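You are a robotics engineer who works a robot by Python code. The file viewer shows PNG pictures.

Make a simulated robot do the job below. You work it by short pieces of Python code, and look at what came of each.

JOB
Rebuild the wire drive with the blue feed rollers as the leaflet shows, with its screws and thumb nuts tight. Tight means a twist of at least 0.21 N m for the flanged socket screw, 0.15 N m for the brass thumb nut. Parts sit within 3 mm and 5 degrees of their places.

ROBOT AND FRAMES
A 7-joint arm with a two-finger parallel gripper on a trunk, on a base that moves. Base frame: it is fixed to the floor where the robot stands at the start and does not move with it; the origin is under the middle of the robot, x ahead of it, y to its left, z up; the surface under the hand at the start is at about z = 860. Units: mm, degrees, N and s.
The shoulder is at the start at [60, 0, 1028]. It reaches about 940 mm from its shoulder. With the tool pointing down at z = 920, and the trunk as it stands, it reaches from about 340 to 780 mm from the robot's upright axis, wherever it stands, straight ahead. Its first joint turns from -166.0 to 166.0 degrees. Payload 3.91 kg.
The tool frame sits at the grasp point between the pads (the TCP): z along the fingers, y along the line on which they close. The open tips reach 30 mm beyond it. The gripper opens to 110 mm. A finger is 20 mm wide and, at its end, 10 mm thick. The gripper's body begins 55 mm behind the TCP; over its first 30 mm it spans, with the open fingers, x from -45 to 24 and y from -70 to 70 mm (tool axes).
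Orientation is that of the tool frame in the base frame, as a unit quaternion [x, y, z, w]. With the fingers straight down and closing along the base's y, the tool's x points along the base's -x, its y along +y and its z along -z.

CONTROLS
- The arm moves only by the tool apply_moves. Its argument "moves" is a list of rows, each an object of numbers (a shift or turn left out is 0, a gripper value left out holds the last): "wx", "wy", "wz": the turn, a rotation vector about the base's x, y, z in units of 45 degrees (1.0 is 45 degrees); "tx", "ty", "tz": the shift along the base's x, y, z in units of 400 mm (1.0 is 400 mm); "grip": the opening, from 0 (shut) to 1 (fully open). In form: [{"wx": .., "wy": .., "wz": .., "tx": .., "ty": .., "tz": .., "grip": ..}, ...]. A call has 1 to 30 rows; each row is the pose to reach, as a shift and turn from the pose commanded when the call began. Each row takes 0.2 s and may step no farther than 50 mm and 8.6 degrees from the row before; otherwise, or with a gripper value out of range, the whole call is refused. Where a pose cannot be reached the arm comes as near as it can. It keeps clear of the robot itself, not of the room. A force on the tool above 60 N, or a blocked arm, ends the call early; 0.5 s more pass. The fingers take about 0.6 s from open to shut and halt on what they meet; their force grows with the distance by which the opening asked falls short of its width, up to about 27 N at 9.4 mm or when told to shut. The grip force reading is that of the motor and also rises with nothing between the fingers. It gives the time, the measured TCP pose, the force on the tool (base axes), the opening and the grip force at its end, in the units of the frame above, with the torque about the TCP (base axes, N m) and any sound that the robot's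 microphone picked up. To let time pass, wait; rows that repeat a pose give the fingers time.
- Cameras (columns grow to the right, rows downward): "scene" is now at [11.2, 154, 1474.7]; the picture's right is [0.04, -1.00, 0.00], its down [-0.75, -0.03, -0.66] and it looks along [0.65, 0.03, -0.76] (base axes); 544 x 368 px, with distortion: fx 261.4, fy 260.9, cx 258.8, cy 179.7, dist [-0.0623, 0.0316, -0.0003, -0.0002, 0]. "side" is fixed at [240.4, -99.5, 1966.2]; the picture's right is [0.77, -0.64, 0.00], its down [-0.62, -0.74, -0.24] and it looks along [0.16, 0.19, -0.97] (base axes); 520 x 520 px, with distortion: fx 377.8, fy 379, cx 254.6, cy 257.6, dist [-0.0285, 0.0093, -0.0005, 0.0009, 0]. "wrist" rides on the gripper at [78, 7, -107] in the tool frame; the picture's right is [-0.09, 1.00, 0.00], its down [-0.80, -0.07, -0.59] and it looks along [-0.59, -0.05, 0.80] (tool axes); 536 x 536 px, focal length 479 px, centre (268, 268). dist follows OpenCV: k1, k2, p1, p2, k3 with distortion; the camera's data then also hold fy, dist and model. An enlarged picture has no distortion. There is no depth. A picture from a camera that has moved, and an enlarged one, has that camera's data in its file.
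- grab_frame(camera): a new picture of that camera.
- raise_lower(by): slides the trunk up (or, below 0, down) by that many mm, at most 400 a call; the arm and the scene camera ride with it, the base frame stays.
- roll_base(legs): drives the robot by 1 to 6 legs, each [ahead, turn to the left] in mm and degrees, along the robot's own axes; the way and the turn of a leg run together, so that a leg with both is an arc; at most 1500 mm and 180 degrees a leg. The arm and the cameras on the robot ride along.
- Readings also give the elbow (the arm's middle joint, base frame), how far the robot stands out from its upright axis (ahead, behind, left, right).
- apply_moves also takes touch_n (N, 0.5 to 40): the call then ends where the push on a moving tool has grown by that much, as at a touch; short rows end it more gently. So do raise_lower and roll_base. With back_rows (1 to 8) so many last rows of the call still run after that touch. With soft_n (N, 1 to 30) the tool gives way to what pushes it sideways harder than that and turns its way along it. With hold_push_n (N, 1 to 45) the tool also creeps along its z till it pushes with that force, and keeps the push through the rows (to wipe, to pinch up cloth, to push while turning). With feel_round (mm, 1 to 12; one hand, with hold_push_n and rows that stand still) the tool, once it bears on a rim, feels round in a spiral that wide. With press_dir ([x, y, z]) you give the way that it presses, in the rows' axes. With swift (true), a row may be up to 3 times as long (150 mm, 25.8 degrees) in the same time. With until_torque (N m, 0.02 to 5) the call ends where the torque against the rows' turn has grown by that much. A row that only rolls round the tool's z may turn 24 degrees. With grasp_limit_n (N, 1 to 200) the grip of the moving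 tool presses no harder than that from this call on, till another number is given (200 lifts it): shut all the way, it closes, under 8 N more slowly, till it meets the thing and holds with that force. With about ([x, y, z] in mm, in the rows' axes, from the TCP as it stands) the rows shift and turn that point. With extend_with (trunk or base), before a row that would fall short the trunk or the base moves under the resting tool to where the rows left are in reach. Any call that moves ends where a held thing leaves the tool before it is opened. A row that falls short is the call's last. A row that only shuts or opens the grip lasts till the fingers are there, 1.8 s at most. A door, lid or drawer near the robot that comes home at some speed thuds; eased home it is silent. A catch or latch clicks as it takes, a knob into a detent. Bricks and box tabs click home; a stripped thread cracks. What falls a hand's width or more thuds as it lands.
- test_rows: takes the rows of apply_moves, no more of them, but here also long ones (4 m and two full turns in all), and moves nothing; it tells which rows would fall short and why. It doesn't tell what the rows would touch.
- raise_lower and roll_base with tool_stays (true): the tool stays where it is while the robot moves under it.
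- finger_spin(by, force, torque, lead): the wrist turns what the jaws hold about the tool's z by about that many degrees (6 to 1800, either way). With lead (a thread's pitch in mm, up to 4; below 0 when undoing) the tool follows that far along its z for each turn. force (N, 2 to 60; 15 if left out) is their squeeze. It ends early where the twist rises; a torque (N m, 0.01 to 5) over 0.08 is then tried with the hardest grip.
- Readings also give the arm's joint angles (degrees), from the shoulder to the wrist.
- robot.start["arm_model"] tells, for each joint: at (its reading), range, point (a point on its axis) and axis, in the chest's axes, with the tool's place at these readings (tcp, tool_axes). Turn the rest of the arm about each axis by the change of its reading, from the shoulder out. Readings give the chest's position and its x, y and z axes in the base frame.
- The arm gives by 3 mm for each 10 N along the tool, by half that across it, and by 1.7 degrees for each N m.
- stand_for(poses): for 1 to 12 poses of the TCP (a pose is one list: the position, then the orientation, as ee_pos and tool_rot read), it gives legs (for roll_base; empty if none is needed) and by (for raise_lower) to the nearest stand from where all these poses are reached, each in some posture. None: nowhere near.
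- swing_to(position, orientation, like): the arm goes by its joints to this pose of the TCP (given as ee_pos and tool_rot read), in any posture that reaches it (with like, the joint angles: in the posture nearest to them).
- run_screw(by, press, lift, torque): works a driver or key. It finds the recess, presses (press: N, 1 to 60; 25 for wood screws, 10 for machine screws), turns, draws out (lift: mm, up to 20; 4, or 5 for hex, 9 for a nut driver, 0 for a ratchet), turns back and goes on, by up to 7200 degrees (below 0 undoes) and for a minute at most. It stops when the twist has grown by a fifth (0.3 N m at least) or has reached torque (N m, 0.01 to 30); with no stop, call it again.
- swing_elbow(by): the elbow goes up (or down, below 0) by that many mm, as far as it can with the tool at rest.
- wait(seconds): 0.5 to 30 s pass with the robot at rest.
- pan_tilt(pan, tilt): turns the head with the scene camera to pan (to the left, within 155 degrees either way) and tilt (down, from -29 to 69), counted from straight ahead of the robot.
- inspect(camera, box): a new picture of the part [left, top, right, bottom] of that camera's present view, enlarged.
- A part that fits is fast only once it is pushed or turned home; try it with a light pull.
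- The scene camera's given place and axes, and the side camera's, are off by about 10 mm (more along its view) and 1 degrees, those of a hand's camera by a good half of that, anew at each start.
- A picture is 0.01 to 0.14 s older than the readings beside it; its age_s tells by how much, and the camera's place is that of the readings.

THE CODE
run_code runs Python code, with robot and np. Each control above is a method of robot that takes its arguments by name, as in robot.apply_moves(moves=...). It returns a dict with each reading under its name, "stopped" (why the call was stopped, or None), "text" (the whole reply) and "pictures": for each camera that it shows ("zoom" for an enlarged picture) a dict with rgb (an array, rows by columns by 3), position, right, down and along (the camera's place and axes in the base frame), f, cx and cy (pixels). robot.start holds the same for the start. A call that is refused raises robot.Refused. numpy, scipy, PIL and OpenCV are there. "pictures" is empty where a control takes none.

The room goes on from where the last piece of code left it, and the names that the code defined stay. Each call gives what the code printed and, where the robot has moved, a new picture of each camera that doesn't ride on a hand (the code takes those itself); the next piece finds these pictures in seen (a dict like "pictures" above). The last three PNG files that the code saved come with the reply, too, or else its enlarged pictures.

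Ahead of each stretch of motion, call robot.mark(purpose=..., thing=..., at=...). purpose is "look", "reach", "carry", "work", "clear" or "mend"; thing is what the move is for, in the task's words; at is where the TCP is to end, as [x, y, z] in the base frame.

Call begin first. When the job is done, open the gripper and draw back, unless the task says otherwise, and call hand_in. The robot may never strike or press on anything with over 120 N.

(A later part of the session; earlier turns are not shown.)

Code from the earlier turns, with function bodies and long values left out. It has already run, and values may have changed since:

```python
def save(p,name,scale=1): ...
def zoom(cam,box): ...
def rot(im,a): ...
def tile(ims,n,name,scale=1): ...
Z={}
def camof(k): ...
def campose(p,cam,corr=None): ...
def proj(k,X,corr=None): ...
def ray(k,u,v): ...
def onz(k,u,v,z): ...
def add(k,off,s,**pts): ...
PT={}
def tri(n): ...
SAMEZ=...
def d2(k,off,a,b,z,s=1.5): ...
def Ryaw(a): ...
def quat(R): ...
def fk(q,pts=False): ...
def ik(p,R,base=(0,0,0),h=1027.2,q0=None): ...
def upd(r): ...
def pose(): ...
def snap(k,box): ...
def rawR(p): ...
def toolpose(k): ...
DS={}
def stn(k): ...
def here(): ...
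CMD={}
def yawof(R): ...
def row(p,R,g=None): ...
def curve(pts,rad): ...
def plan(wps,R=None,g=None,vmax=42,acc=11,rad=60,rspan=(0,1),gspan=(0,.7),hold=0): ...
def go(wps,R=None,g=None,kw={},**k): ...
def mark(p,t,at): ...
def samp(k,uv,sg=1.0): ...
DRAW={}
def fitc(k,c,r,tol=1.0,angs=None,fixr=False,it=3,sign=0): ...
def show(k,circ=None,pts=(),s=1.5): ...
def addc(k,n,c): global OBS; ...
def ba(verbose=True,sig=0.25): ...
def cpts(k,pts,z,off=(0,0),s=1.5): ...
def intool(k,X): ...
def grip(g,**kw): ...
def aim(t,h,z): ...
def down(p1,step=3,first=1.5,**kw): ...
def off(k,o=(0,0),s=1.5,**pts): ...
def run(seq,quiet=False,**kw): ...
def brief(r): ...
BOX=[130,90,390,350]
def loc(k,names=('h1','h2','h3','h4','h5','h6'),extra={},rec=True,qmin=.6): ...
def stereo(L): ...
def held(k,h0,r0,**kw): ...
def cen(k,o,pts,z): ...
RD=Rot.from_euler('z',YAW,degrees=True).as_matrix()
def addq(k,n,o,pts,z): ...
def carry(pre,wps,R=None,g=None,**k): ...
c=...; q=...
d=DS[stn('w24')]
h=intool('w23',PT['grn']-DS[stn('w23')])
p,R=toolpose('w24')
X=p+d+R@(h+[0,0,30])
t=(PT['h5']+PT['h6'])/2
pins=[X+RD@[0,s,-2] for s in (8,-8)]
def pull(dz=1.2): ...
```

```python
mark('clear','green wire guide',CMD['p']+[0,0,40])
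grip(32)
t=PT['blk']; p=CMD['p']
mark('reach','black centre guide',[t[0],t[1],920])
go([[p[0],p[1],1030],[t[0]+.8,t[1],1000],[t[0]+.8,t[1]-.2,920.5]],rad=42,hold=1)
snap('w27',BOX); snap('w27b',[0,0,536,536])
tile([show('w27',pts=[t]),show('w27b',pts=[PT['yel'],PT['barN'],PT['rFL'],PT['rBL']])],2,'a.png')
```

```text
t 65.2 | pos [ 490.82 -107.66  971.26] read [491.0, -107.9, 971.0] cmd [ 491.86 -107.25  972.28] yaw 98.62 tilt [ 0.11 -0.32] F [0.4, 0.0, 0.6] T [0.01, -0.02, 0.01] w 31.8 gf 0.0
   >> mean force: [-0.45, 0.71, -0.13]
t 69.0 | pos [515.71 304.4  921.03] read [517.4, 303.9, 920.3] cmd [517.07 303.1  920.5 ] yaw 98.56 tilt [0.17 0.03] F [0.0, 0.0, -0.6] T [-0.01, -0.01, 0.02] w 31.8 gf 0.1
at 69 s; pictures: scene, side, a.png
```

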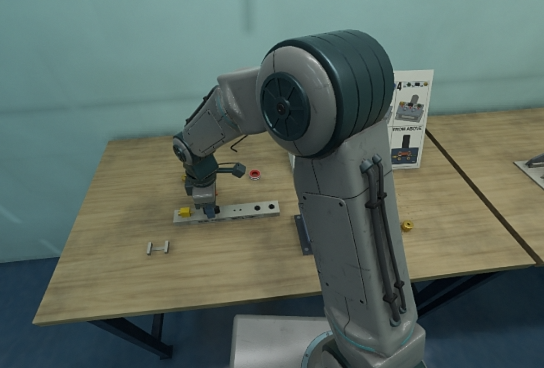

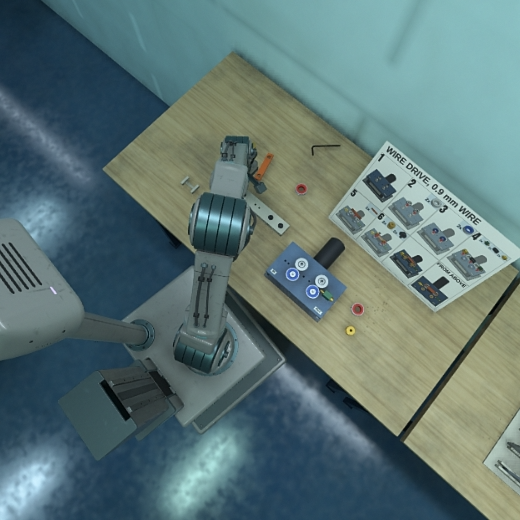

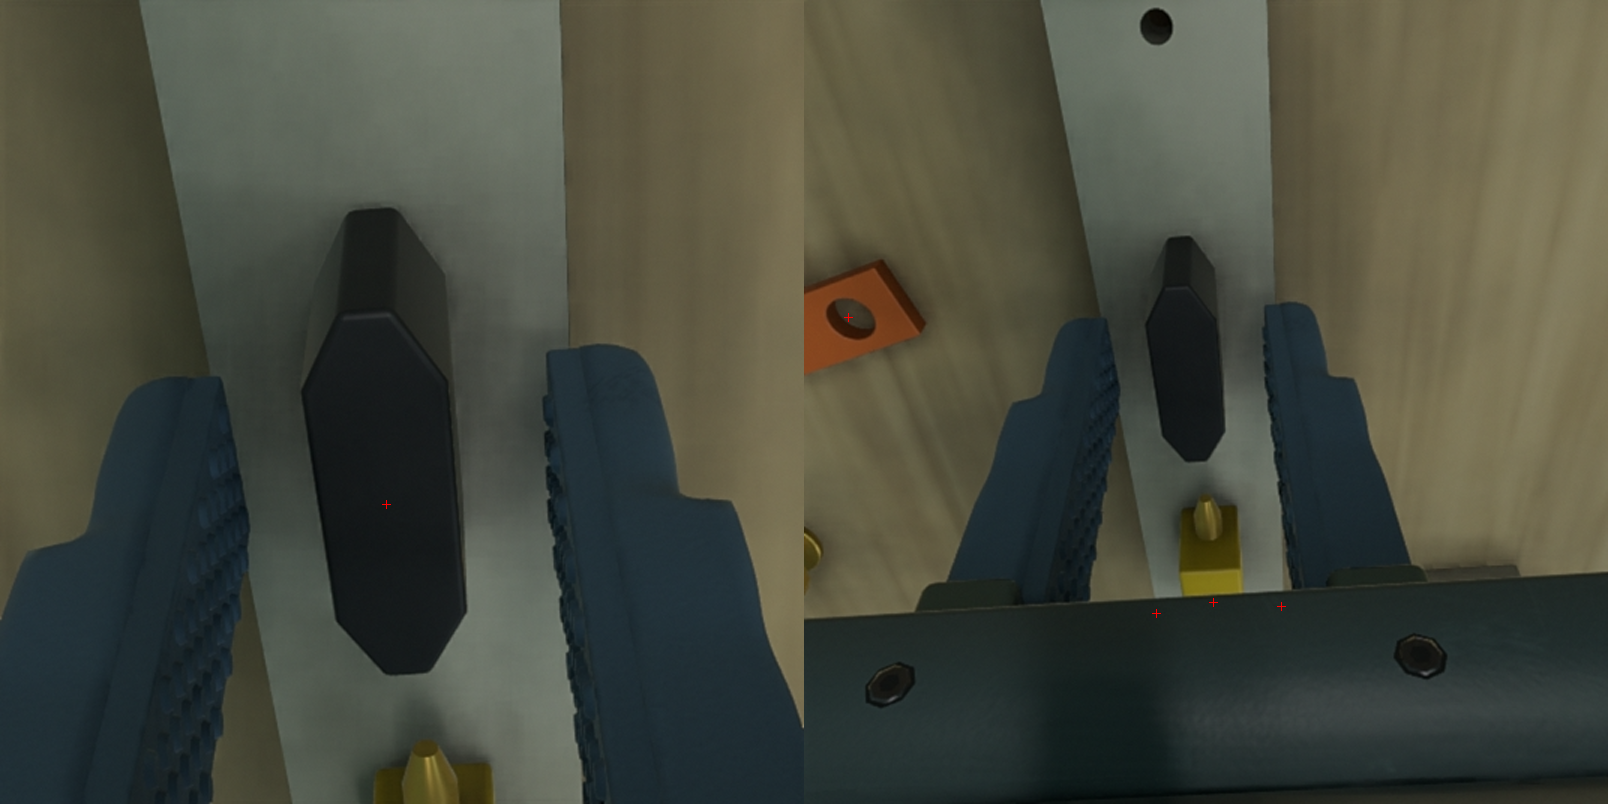

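```python
addq('w27','blk',(0,0),[(338,314),(390,310),(431,673),(384,675)],904.4); add('w27b',(804,0),1.5,barN=(851,319),rg1=(1156.5,27))
addc('sc24r','rg1',DRAW['sc24r'][0][0]); addc('sc24r','rg2',DRAW['sc24r'][1][0]); SAMEZ[1]+=['rg1','rg2']; PT['rg1']=DRAW['sc24r'][0][0];PT['rg2']=DRAW['sc24r'][1][0]
add('sc24r',(0,0),2,s1=(638,337),s2=(898.5,312),rFR=(1044,433),rBR=(1003,225))
ba(False,sig=.6); h=intool('w27',PT['blk']-DS[stn('w27')]); print(PT['blk'],h)
r=grip(0); assert 11<r['width']<16
snap('w28',BOX)
t=(PT['h3']+PT['h4'])/2; p=CMD['p']; e=t-CMD['R']@[h[0],0,0]+[.9,-.1,0]
mark('carry','black centre guide',[e[0],e[1],972])
r=carry([3,8],[[p[0],p[1],1025],[e[0],e[1],1045],[e[0],e[1],990]],rad=42,hold=1)
snap('w29b',[0,0,536,536]); snap('w29',BOX); snap('sc29',[315,190,375,231])
tile([show('w29',pts=[PT['h4']]),show('w29b',pts=[PT[n] for n in ('pFR','pBR','cFR','cBR','h1','h2','pFL','pBL')]),show('sc29',pts=[PT['h3'],PT['h4']]),show('w28')],2,'a.png')
```

```text
res si_drive cFL [ 0.23 -2.79]
  res w1b grn [0.33 2.52]
{'scene': array([ 1.84, -7.59,  2.47,  0.5 , -0.28,  0.73]), 'side': array([-0.76, -1.82, -4.54,  0.2 , -0.07, -0.38]), 'wrist': array([ 2.85, -5.72, -1.85,  0.44,  0.38, -0.04])} {'fw': 9.58, 'fz': 29.98, 'fb': 1.12} 0.6041500776472901
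station offsets max [0.82 1.41 0.64]
[516.22 303.38 904.42] [ 0.6  -0.22 16.7 ]
t 69.6 | pos [516.06 304.33 921.26] read [516.6, 303.2, 920.5] cmd [517.07 303.1  920.5 ] yaw 98.61 tilt [0.17 0.05] F [-0.2, -0.3, 0.2] T [0.03, 0.01, 0.0] w 13.2 gf 26.9
   >> mean force: [-0.24, -0.36, 0.2]
t 73.4 | pos [480.41 -35.87 990.19] read [481.5, -36.3, 990.6] cmd [481.09 -35.27 990.  ] yaw 98.55 tilt [ 0.05 -0.01] F [-0.4, 0.6, -0.9] T [-0.01, 0.0, 0.03] w 13.2 gf 26.9
at 73 s; pictures: scene, side, a.png
```

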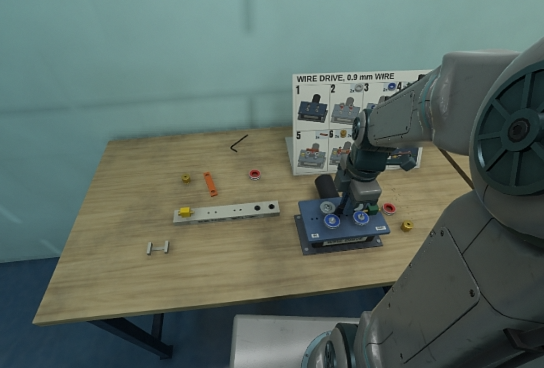

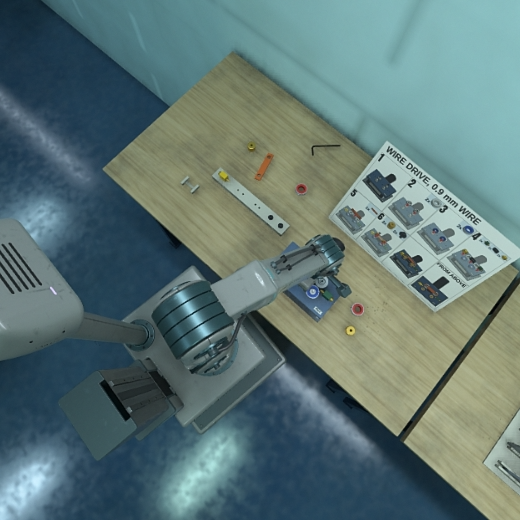

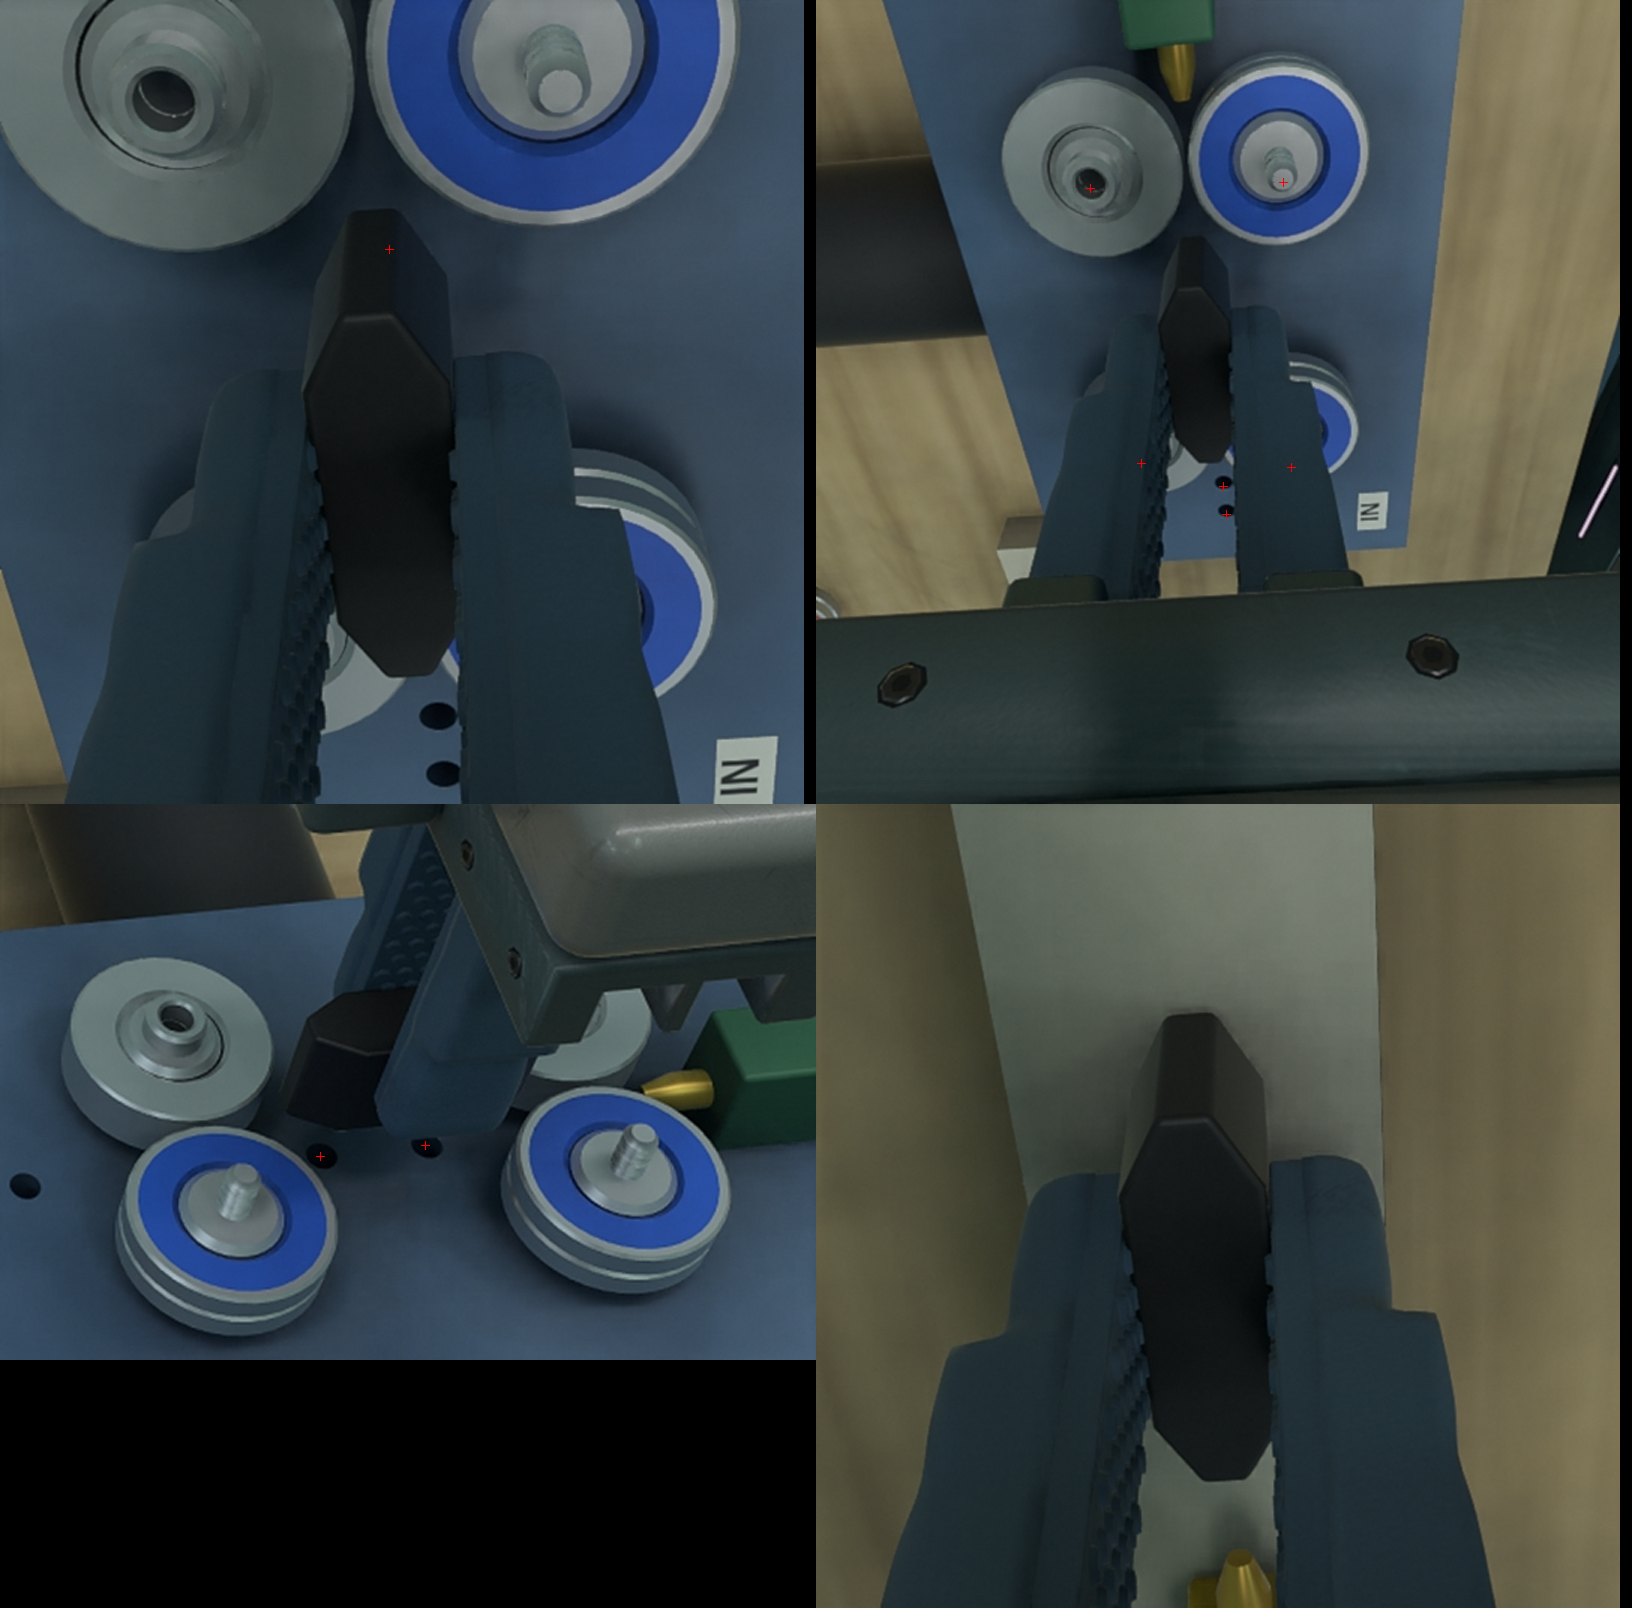

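```python
d=loc('w29',names=(),extra=dict(pFR=(560.5,92.5),pBR=(162,104),h2=(437.5,716),h1=(443.5,773.5)))
p,R=toolpose('w29'); X=p+d+R@[h[0]-.1,0,46]; err=t-X; print('err',err)
assert np.abs(err[:2]).max()<2.5
r=down(CMD['p']+[err[0]+.1,err[1],-20],first=2,touch_n=6)
tile([snap('w30',BOX),snap('sc30',[315,190,375,231])],2,'a.png',1.5)
```

```text
true-read [-0.13  0.15  1.39] rms 1.1501906633953334
err [ -0.11   0.46 -12.68]
t 75.6 | pos [479.85 -35.08 973.24] read [481.4, -36.1, 972.2] cmd [481.08 -34.8  972.69] yaw 98.49 tilt [0.08 0.04] F [0.2, -0.5, 0.2] T [0.0, 0.01, -0.01] w 13.2 gf 26.8
   >> heard: snap
   >> stopped in row 7: the force on the tool changed by as much as was asked; the commanded pose now lies on the row's line, as far along as the tool got
at 76 s; pictures: scene, side, a.png
```

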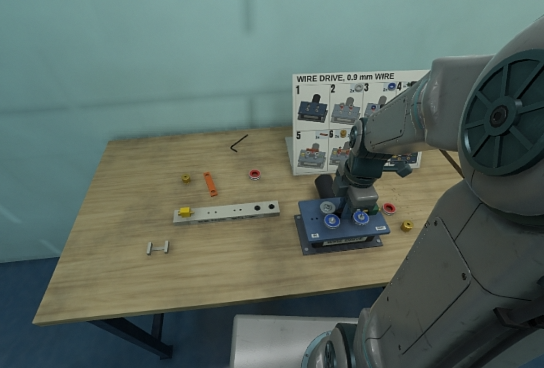

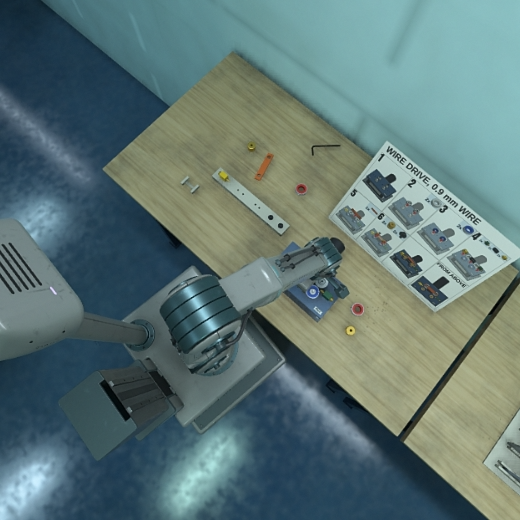

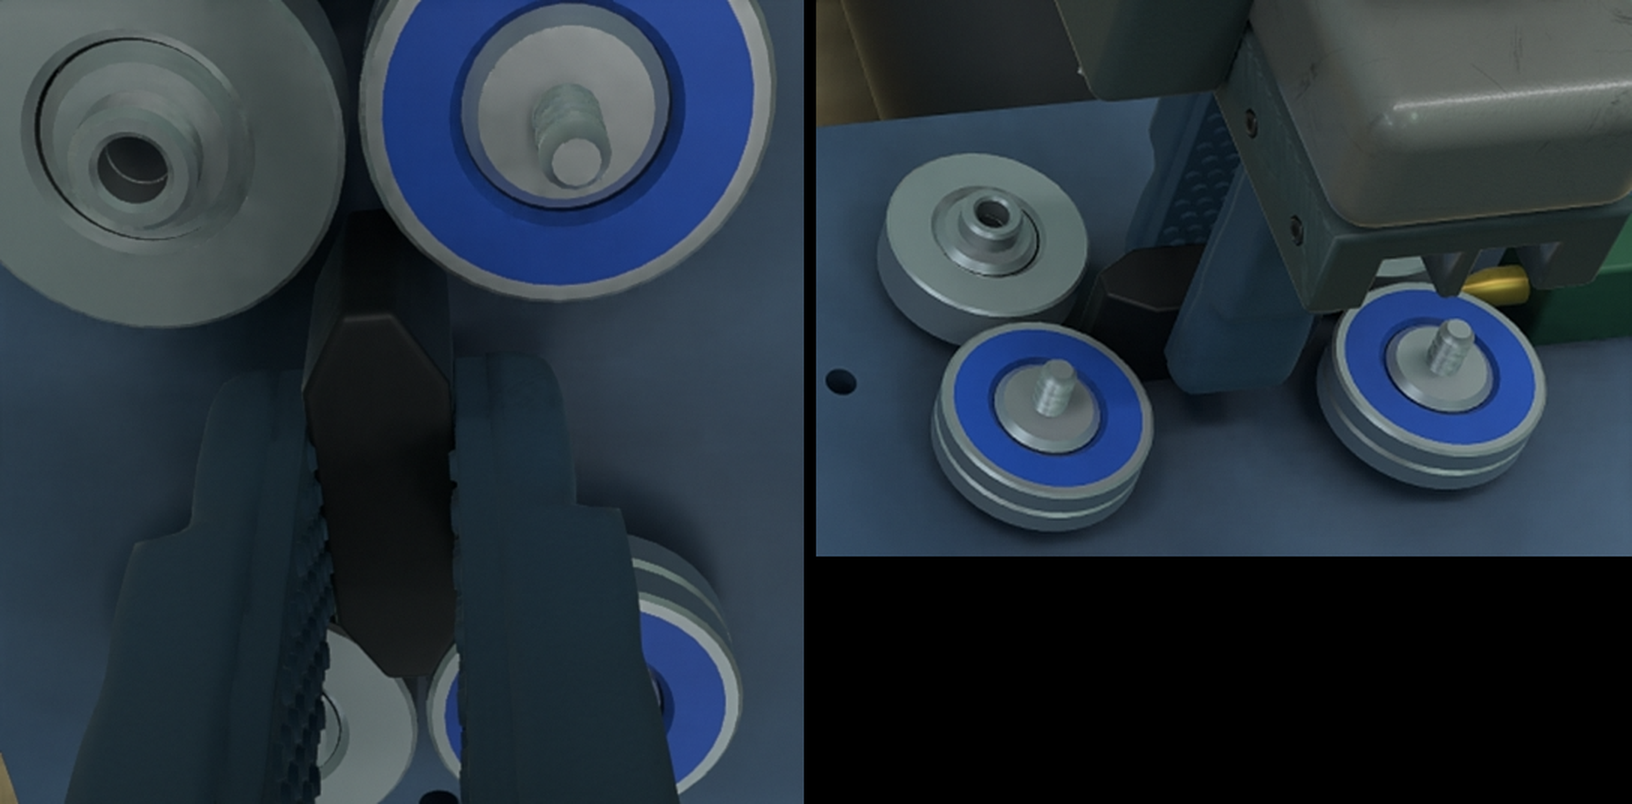

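```python
add('w30',(0,0),1.5,pFR=(577,162),pBR=(132,169))
mark('work','black centre guide',CMD['p']+[0,0,1])
r=pull(); assert r['mean force'][2]<-2.5
mark('clear','black centre guide',CMD['p']+[0,0,40])
grip(32)
t=PT['yel']; p=CMD['p']
mark('reach','yellow wire guide',[t[0],t[1],920])
go([[p[0],p[1],1030],[t[0]+1.3,t[1],1000],[t[0]+1.3,t[1]-.3,920.5]],rad=42,hold=1)
snap('w31',BOX); snap('w31b',[0,0,536,536])
tile([show('w31',pts=[t]),show('w31b',pts=[PT['barN'],PT['rFL'],PT['rBL']])],2,'a.png')
```

```text
t 76.5 | pos [479.82 -35.08 973.24] read [481.4, -36.1, 972.2] cmd [481.08 -34.8  973.89] yaw 98.49 tilt [0.07 0.04] F [-0.1, -0.5, -3.8] T [-0.01, 0.03, -0.02] w 13.2 gf 26.9
   >> mean force: [0.25, -0.32, -2.33]
Traceback (most recent call last):
  File "code42", line 4, in <module>
    r=pull(); assert r['mean force'][2]<-2.5
                     ^^^^^^^^^^^^^^^^^^^^^^^
AssertionError
at 77 s; pictures: scene, side
```

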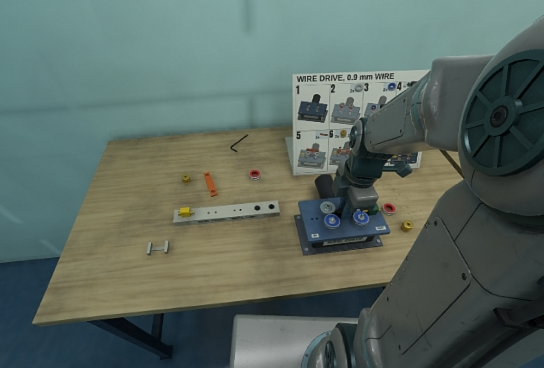

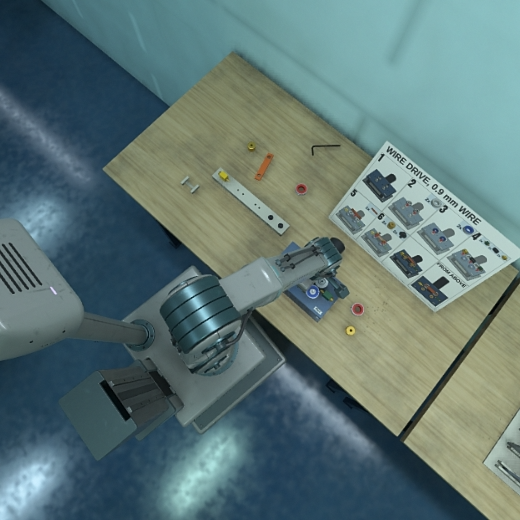

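```python
mark('clear','black centre guide',CMD['p']+[0,0,40])
grip(32)
t=PT['yel']; p=CMD['p']
mark('reach','yellow wire guide',[t[0],t[1],920])
go([[p[0],p[1],1030],[t[0]+1.3,t[1],1000],[t[0]+1.3,t[1]-.3,920.5]],rad=42,hold=1)
snap('w31',BOX); snap('w31b',[0,0,536,536])
tile([show('w31',pts=[t]),show('w31b',pts=[PT['barN'],PT['rFL'],PT['rBL']])],2,'a.png')
```

```text
t 77.1 | pos [480.44 -34.42 973.23] read [481.4, -35.6, 972.6] cmd [481.08 -34.8  973.89] yaw 98.55 tilt [-0.04  0.02] F [-0.2, 0.3, -0.5] T [0.0, 0.02, -0.01] w 32.0 gf 0.1
   >> mean force: [-0.07, -0.12, -1.11]
t 80.7 | pos [504.54 373.24 919.72] read [506.5, 372.6, 919.8] cmd [507.01 371.76 920.5 ] yaw 98.48 tilt [ 0.07 -0.06] F [-0.6, -0.2, -0.2] T [0.01, -0.02, -0.01] w 32.0 gf 0.1
at 81 s; pictures: scene, side, a.png
```

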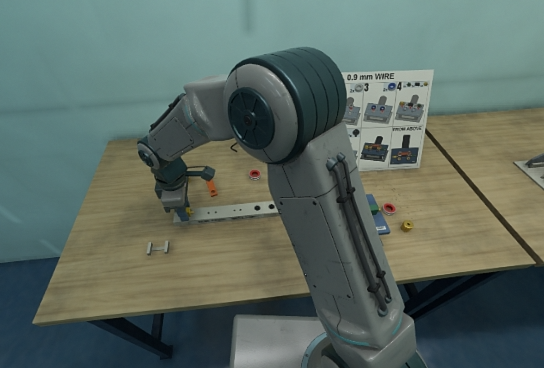

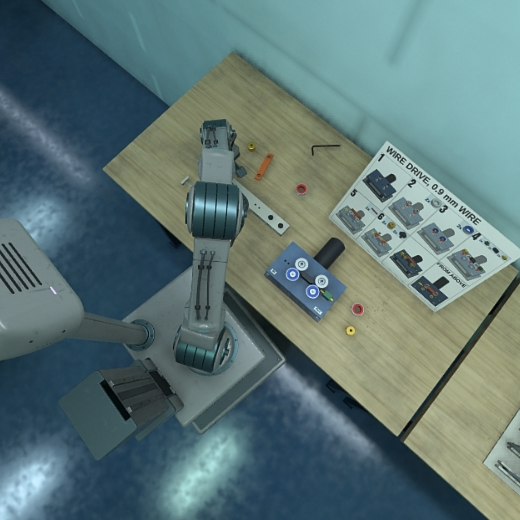

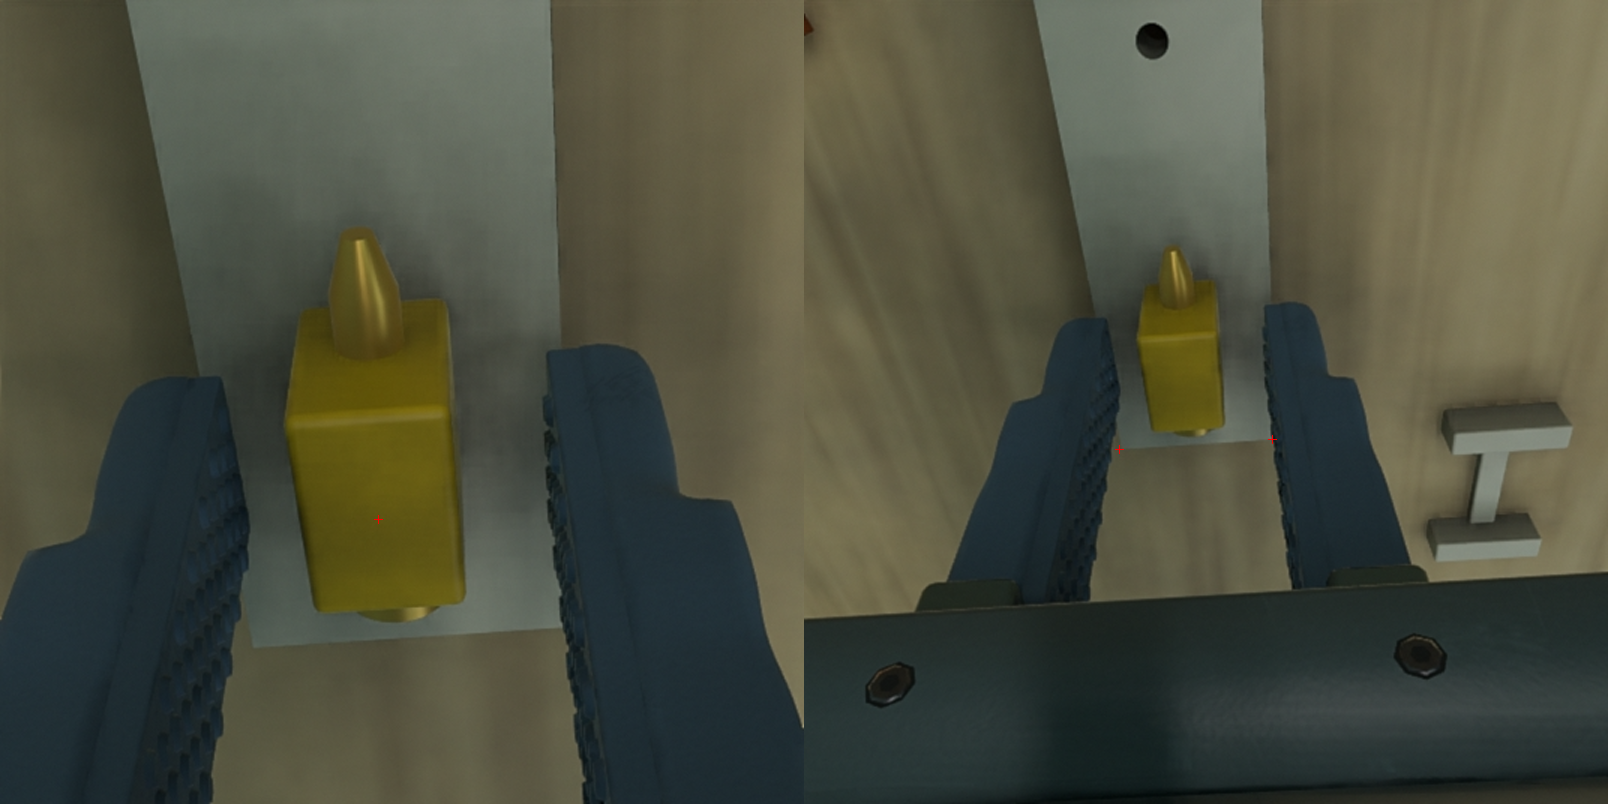

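```python
addq('w31','yel',(0,0),[(285,419),(453,405),(467,601),(315,613)],905); add('w31',(0,0),1.5,rBL=(253,648))
ba(False,sig=.6); h=intool('w31',PT['yel']-DS[stn('w31')]); print(PT['yel'],h)
p=CMD['p']+CMD['R']@[0,h[1],0]
r=run([(p,CMD['R'],None),(p,CMD['R'],0)]); assert 13<r['width']<17
snap('w32',BOX)
t=(PT['h1']+PT['h2'])/2; p=CMD['p']; e=t-CMD['R']@[h[0],0,0]+[.9,.1,0]
mark('carry','yellow wire guide',[e[0],e[1],972])
r=carry([3,8],[[p[0],p[1],1010],[e[0],e[1],1040],[e[0],e[1],990]],rad=42,hold=1)
snap('w33b',[0,0,536,536]); snap('w33',BOX); snap('sc33',[290,195,350,236])
tile([show('w33',pts=[PT['h2']]),show('w33b',pts=[PT[n] for n in ('cFL','cBL','pFL','pBL')]),show('sc33',pts=[PT['h1'],PT['h2']]),show('w32')],2,'a.png')
```

```text
res si_drive cFL [ 0.21 -2.78]
  res w1b grn [0.4  2.41]
{'scene': array([ 2.06, -7.27,  2.43,  0.53, -0.29,  0.73]), 'side': array([-1.13, -1.23, -4.41,  0.22, -0.04, -0.39]), 'wrist': array([ 2.85, -5.84, -1.95,  0.39,  0.37, -0.06])} {'fw': 9.59, 'fz': 29.97, 'fb': 1.14} 0.6099024478926071
station offsets max [1.05 1.35 1.24]
[505.99 372.33 904.79] [ 1.19 -0.9  14.91]
t 81.4 | pos [505.96 373.89 920.06] read [507.0, 372.9, 919.1] cmd [507.9  371.89 920.5 ] yaw 98.56 tilt [ 0.09 -0.03] F [0.4, 0.1, 0.1] T [-0.04, -0.01, -0.01] w 14.9 gf 26.7
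t 85.3 | pos [468.67  36.7  990.08] read [468.8, 37.4, 990.7] cmd [470.46  36.74 990.  ] yaw 98.49 tilt [ 0.09 -0.08] F [1.1, -0.3, -0.5] T [-0.02, -0.03, 0.0] w 14.9 gf 27.1
at 85 s; pictures: scene, side, a.png
```

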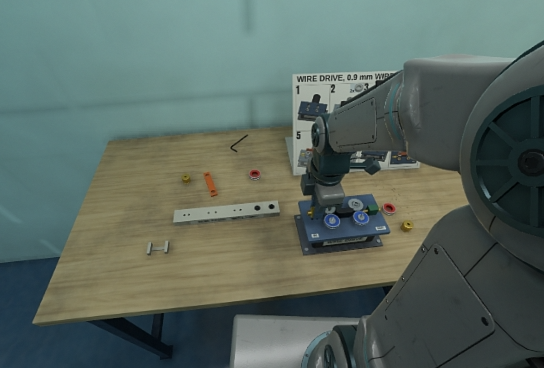

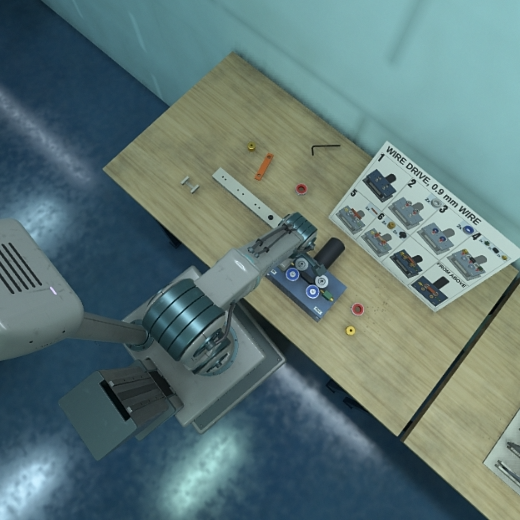

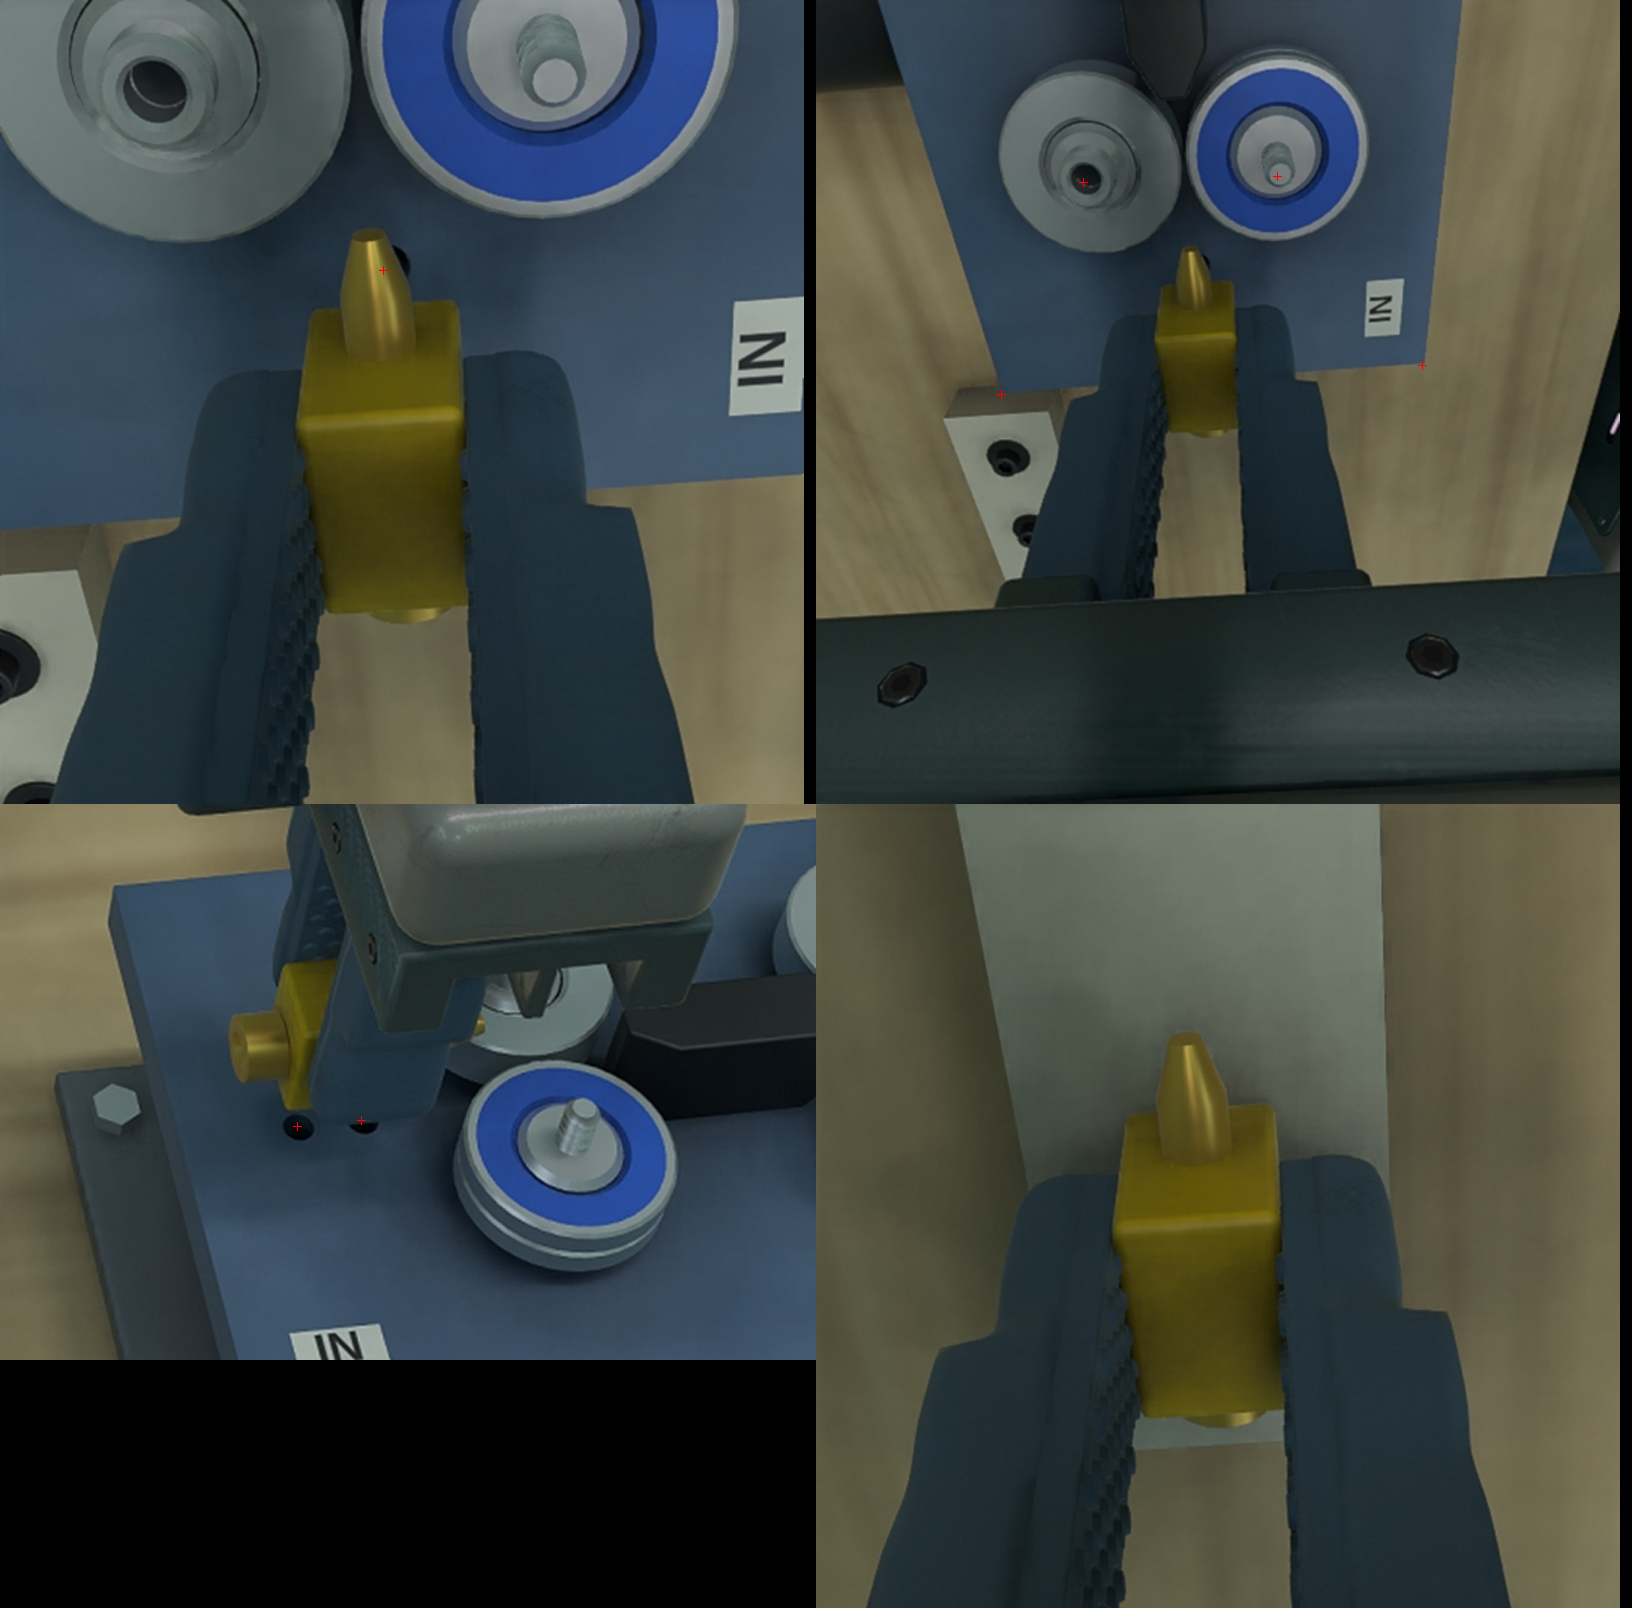

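```python
add('w33',(0,0),1.5,pFL=(555,80.5),pBL=(154,92)); add('w33b',(816,0),1.5,cFL=(1424,363),cBL=(1002,393),rBR=(944,418),rFR=(1049,412))
ba(False,sig=.6); d=DS[stn('w33')]; t=(PT['h1']+PT['h2'])/2; h=intool('w31',PT['yel']-DS[stn('w31')])
p,R=toolpose('w33'); X=p+d+R@[h[0]-.1,0,46]; err=t-X; print(d,h,'err',err)
assert np.abs(err[:2]).max()<2.5
r=down(CMD['p']+[err[0]+.1,err[1],-20],first=2,touch_n=6)
tile([snap('w34',BOX),snap('sc34',[290,195,350,236]),snap('sc34b',[172,160,242,207]),snap('si34b',[240,135,295,190])],2,'a.png',1.5)
if 'snap' in r['text']:
    mark('work','yellow wire guide',CMD['p']+[0,0,1]); r=pull()
```

```text
res si_drive cFL [ 0.24 -2.76]
  res w1b grn [0.38 2.4 ]
{'scene': array([ 2.08, -7.36,  2.42,  0.52, -0.29,  0.73]), 'side': array([-0.97, -1.33, -4.45,  0.22, -0.05, -0.39]), 'wrist': array([ 2.86, -5.82, -1.94,  0.4 ,  0.36, -0.06])} {'fw': 9.59, 'fz': 29.97, 'fb': 1.14} 0.6108480057551222
station offsets max [1.03 1.34 1.24]
[0.34 0.45 0.28] [ 1.2  -0.91 14.9 ] err [  0.48  -0.58 -11.45]
t 87.6 | pos [468.11  35.83 972.29] read [470.4, 36.2, 971.3] cmd [471.04  36.16 971.77] yaw 98.58 tilt [ 0.02 -0.01] F [-1.0, -0.9, -0.2] T [-0.03, 0.02, -0.02] w 14.9 gf 27.3
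   >> heard: snap
   >> stopped in row 7: the force on the tool changed by as much as was asked; the commanded pose now lies on the row's line, as far along as the tool got
t 88.5 | pos [468.09  35.82 972.38] read [470.4, 36.2, 971.3] cmd [471.04  36.16 972.97] yaw 98.58 tilt [ 0.01 -0.01] F [-0.8, -0.9, -3.3] T [-0.03, 0.01, 0.01] w 14.9 gf 27.1
   >> mean force: [-0.37, -0.17, -2.61]
at 89 s; pictures: scene, side, a.png
```

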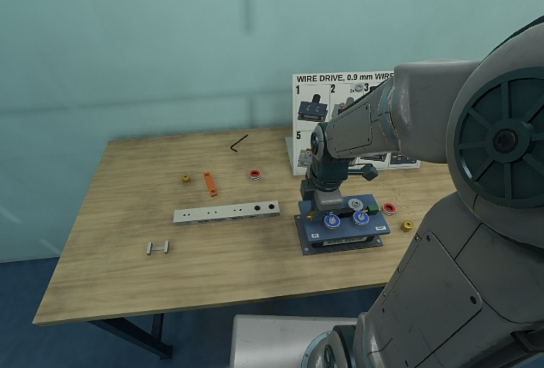

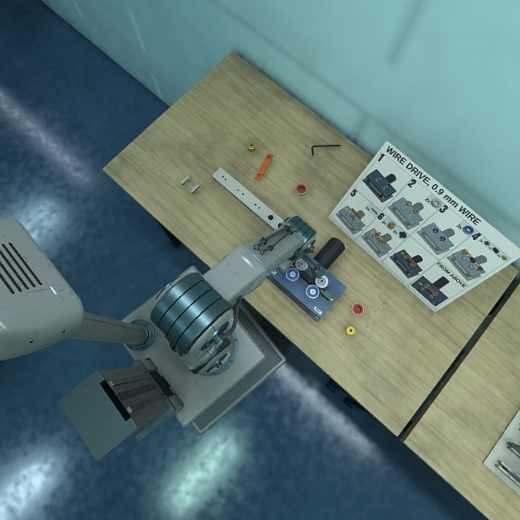

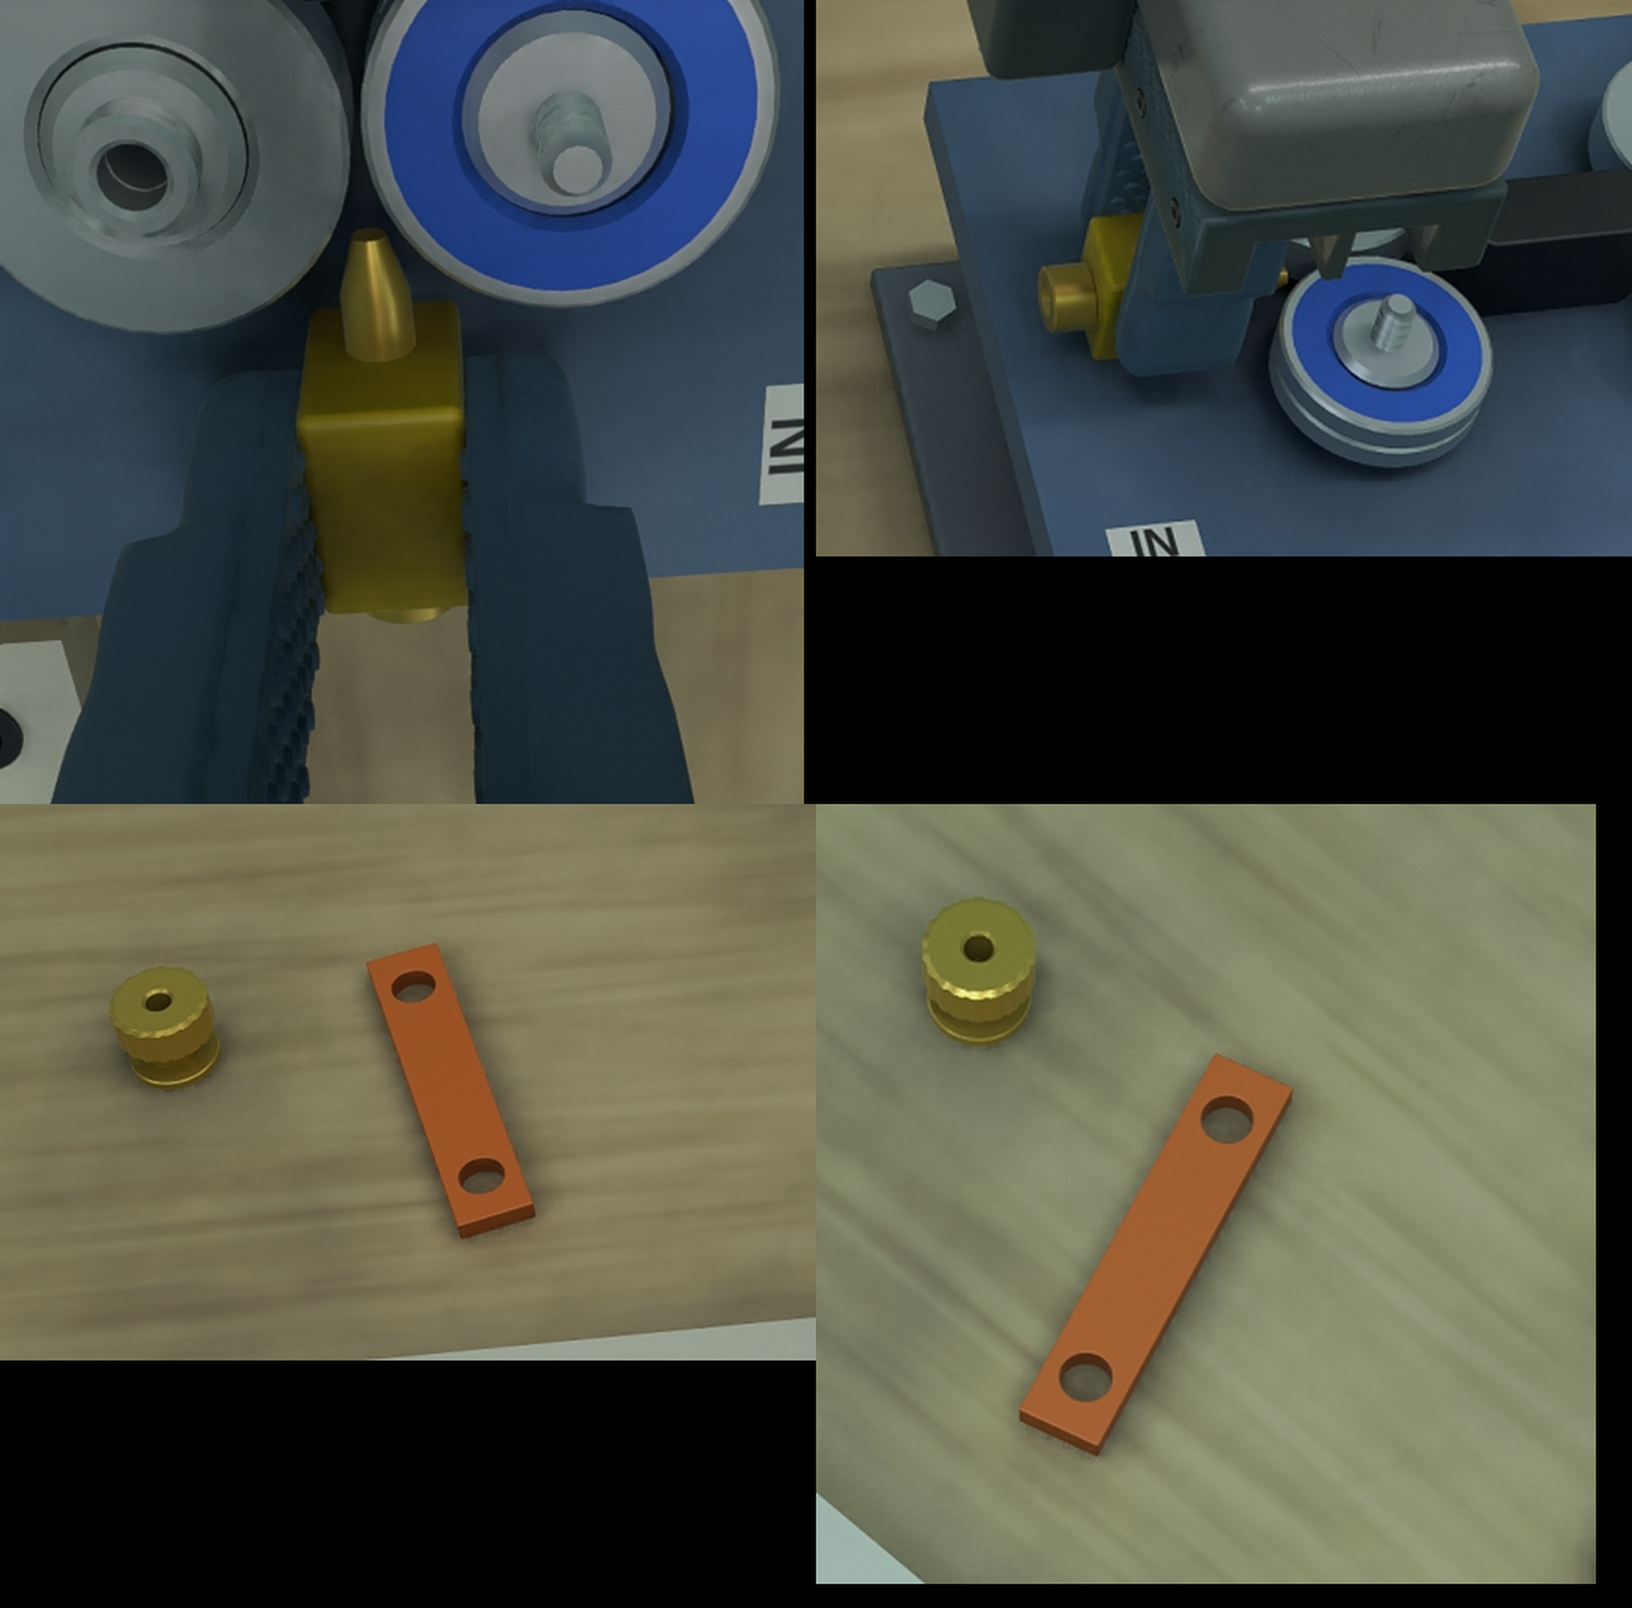

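```python
add('w34',(0,0),1.5,pFL=(578,170),pBL=(131,178))
add('sc34b',(0,804),1.5,barN=(482,1176),barF=(413.5,986.5),nut1=(158.5,1000.5)); add('si34b',(816,804),1.5,barN=(1086,1377),barF=(1227,1119.5),nut1=(978.5,947))
print(d2('si34b',(816,804),(1019,1410),(1216,1053),866.5),d2('si34b',(816,804),(1019,1410),(1098,1445),866.5))
A=onz('sc34b',458/1.5,(1226-804)/1.5,866.5); o,v=ray('sc34b',461/1.5,(1239-804)/1.5); print('table',o+v*np.linalg.norm((A-o)[:2])/np.linalg.norm(v[:2]))
v=PT['barF']-PT['barN']; by=np.degrees(np.arctan2(v[1],v[0]))+90; Rb=Ryaw(by); t=(PT['barF']+PT['barN'])/2; e=t-Rb@[2.5,0,0]+[1.3,-.3,0]; print(by,e)
mark('clear','yellow wire guide',CMD['p']+[0,0,40])
grip(34); p=CMD['p']
mark('reach','orange bar',[e[0],e[1],891])
go([[p[0],p[1],1030],[e[0],e[1],985],[e[0],e[1],908]],Rb,110,rad=42,rspan=(.15,.85),gspan=(.2,1),hold=1)
snap('w35',[0,0,536,536]); snap('w35L',[40,130,240,330]); snap('w35R',[270,110,470,310])
for k,n in (('w35L','barF'),('w35R','barN')):
    c,rr,q=fitc(k,PT[n],6.3,1.5,it=4); print(n,c,rr,q,intool(k,c))
tile([show('w35'),show('w35L'),show('w35R')],2,'a.png')
```

```text
100.0 19.7
table [584.62 319.14 861.07]
113.6271933914488 [634.9  331.91 866.66]
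t 89.1 | pos [470.08  36.37 973.75] read [471.3, 35.3, 972.8] cmd [471.04  36.16 972.97] yaw 98.55 tilt [-0.01 -0.04] F [0.2, -1.1, 0.8] T [-0.01, -0.02, -0.01] w 34.1 gf 0.1
   >> mean force: [0.21, -0.09, -1.25]
t 92.5 | pos [633.03 331.55 908.85] read [634.1, 331.8, 906.9] cmd [634.9  331.91 908.  ] yaw 113.80 tilt [-0.15 -0.24] F [-0.2, 0.5, -0.2] T [-0.01, 0.03, -0.01] w 110.3 gf 0.1
barF [667.01 343.78 866.66] 6.05 0.97 [  2.4  -36.2   42.05]
barN [600.78 314.69 866.65] 6.07 0.97 [ 2.29 36.13 42.36]
at 92 s; pictures: scene, side, a.png
```

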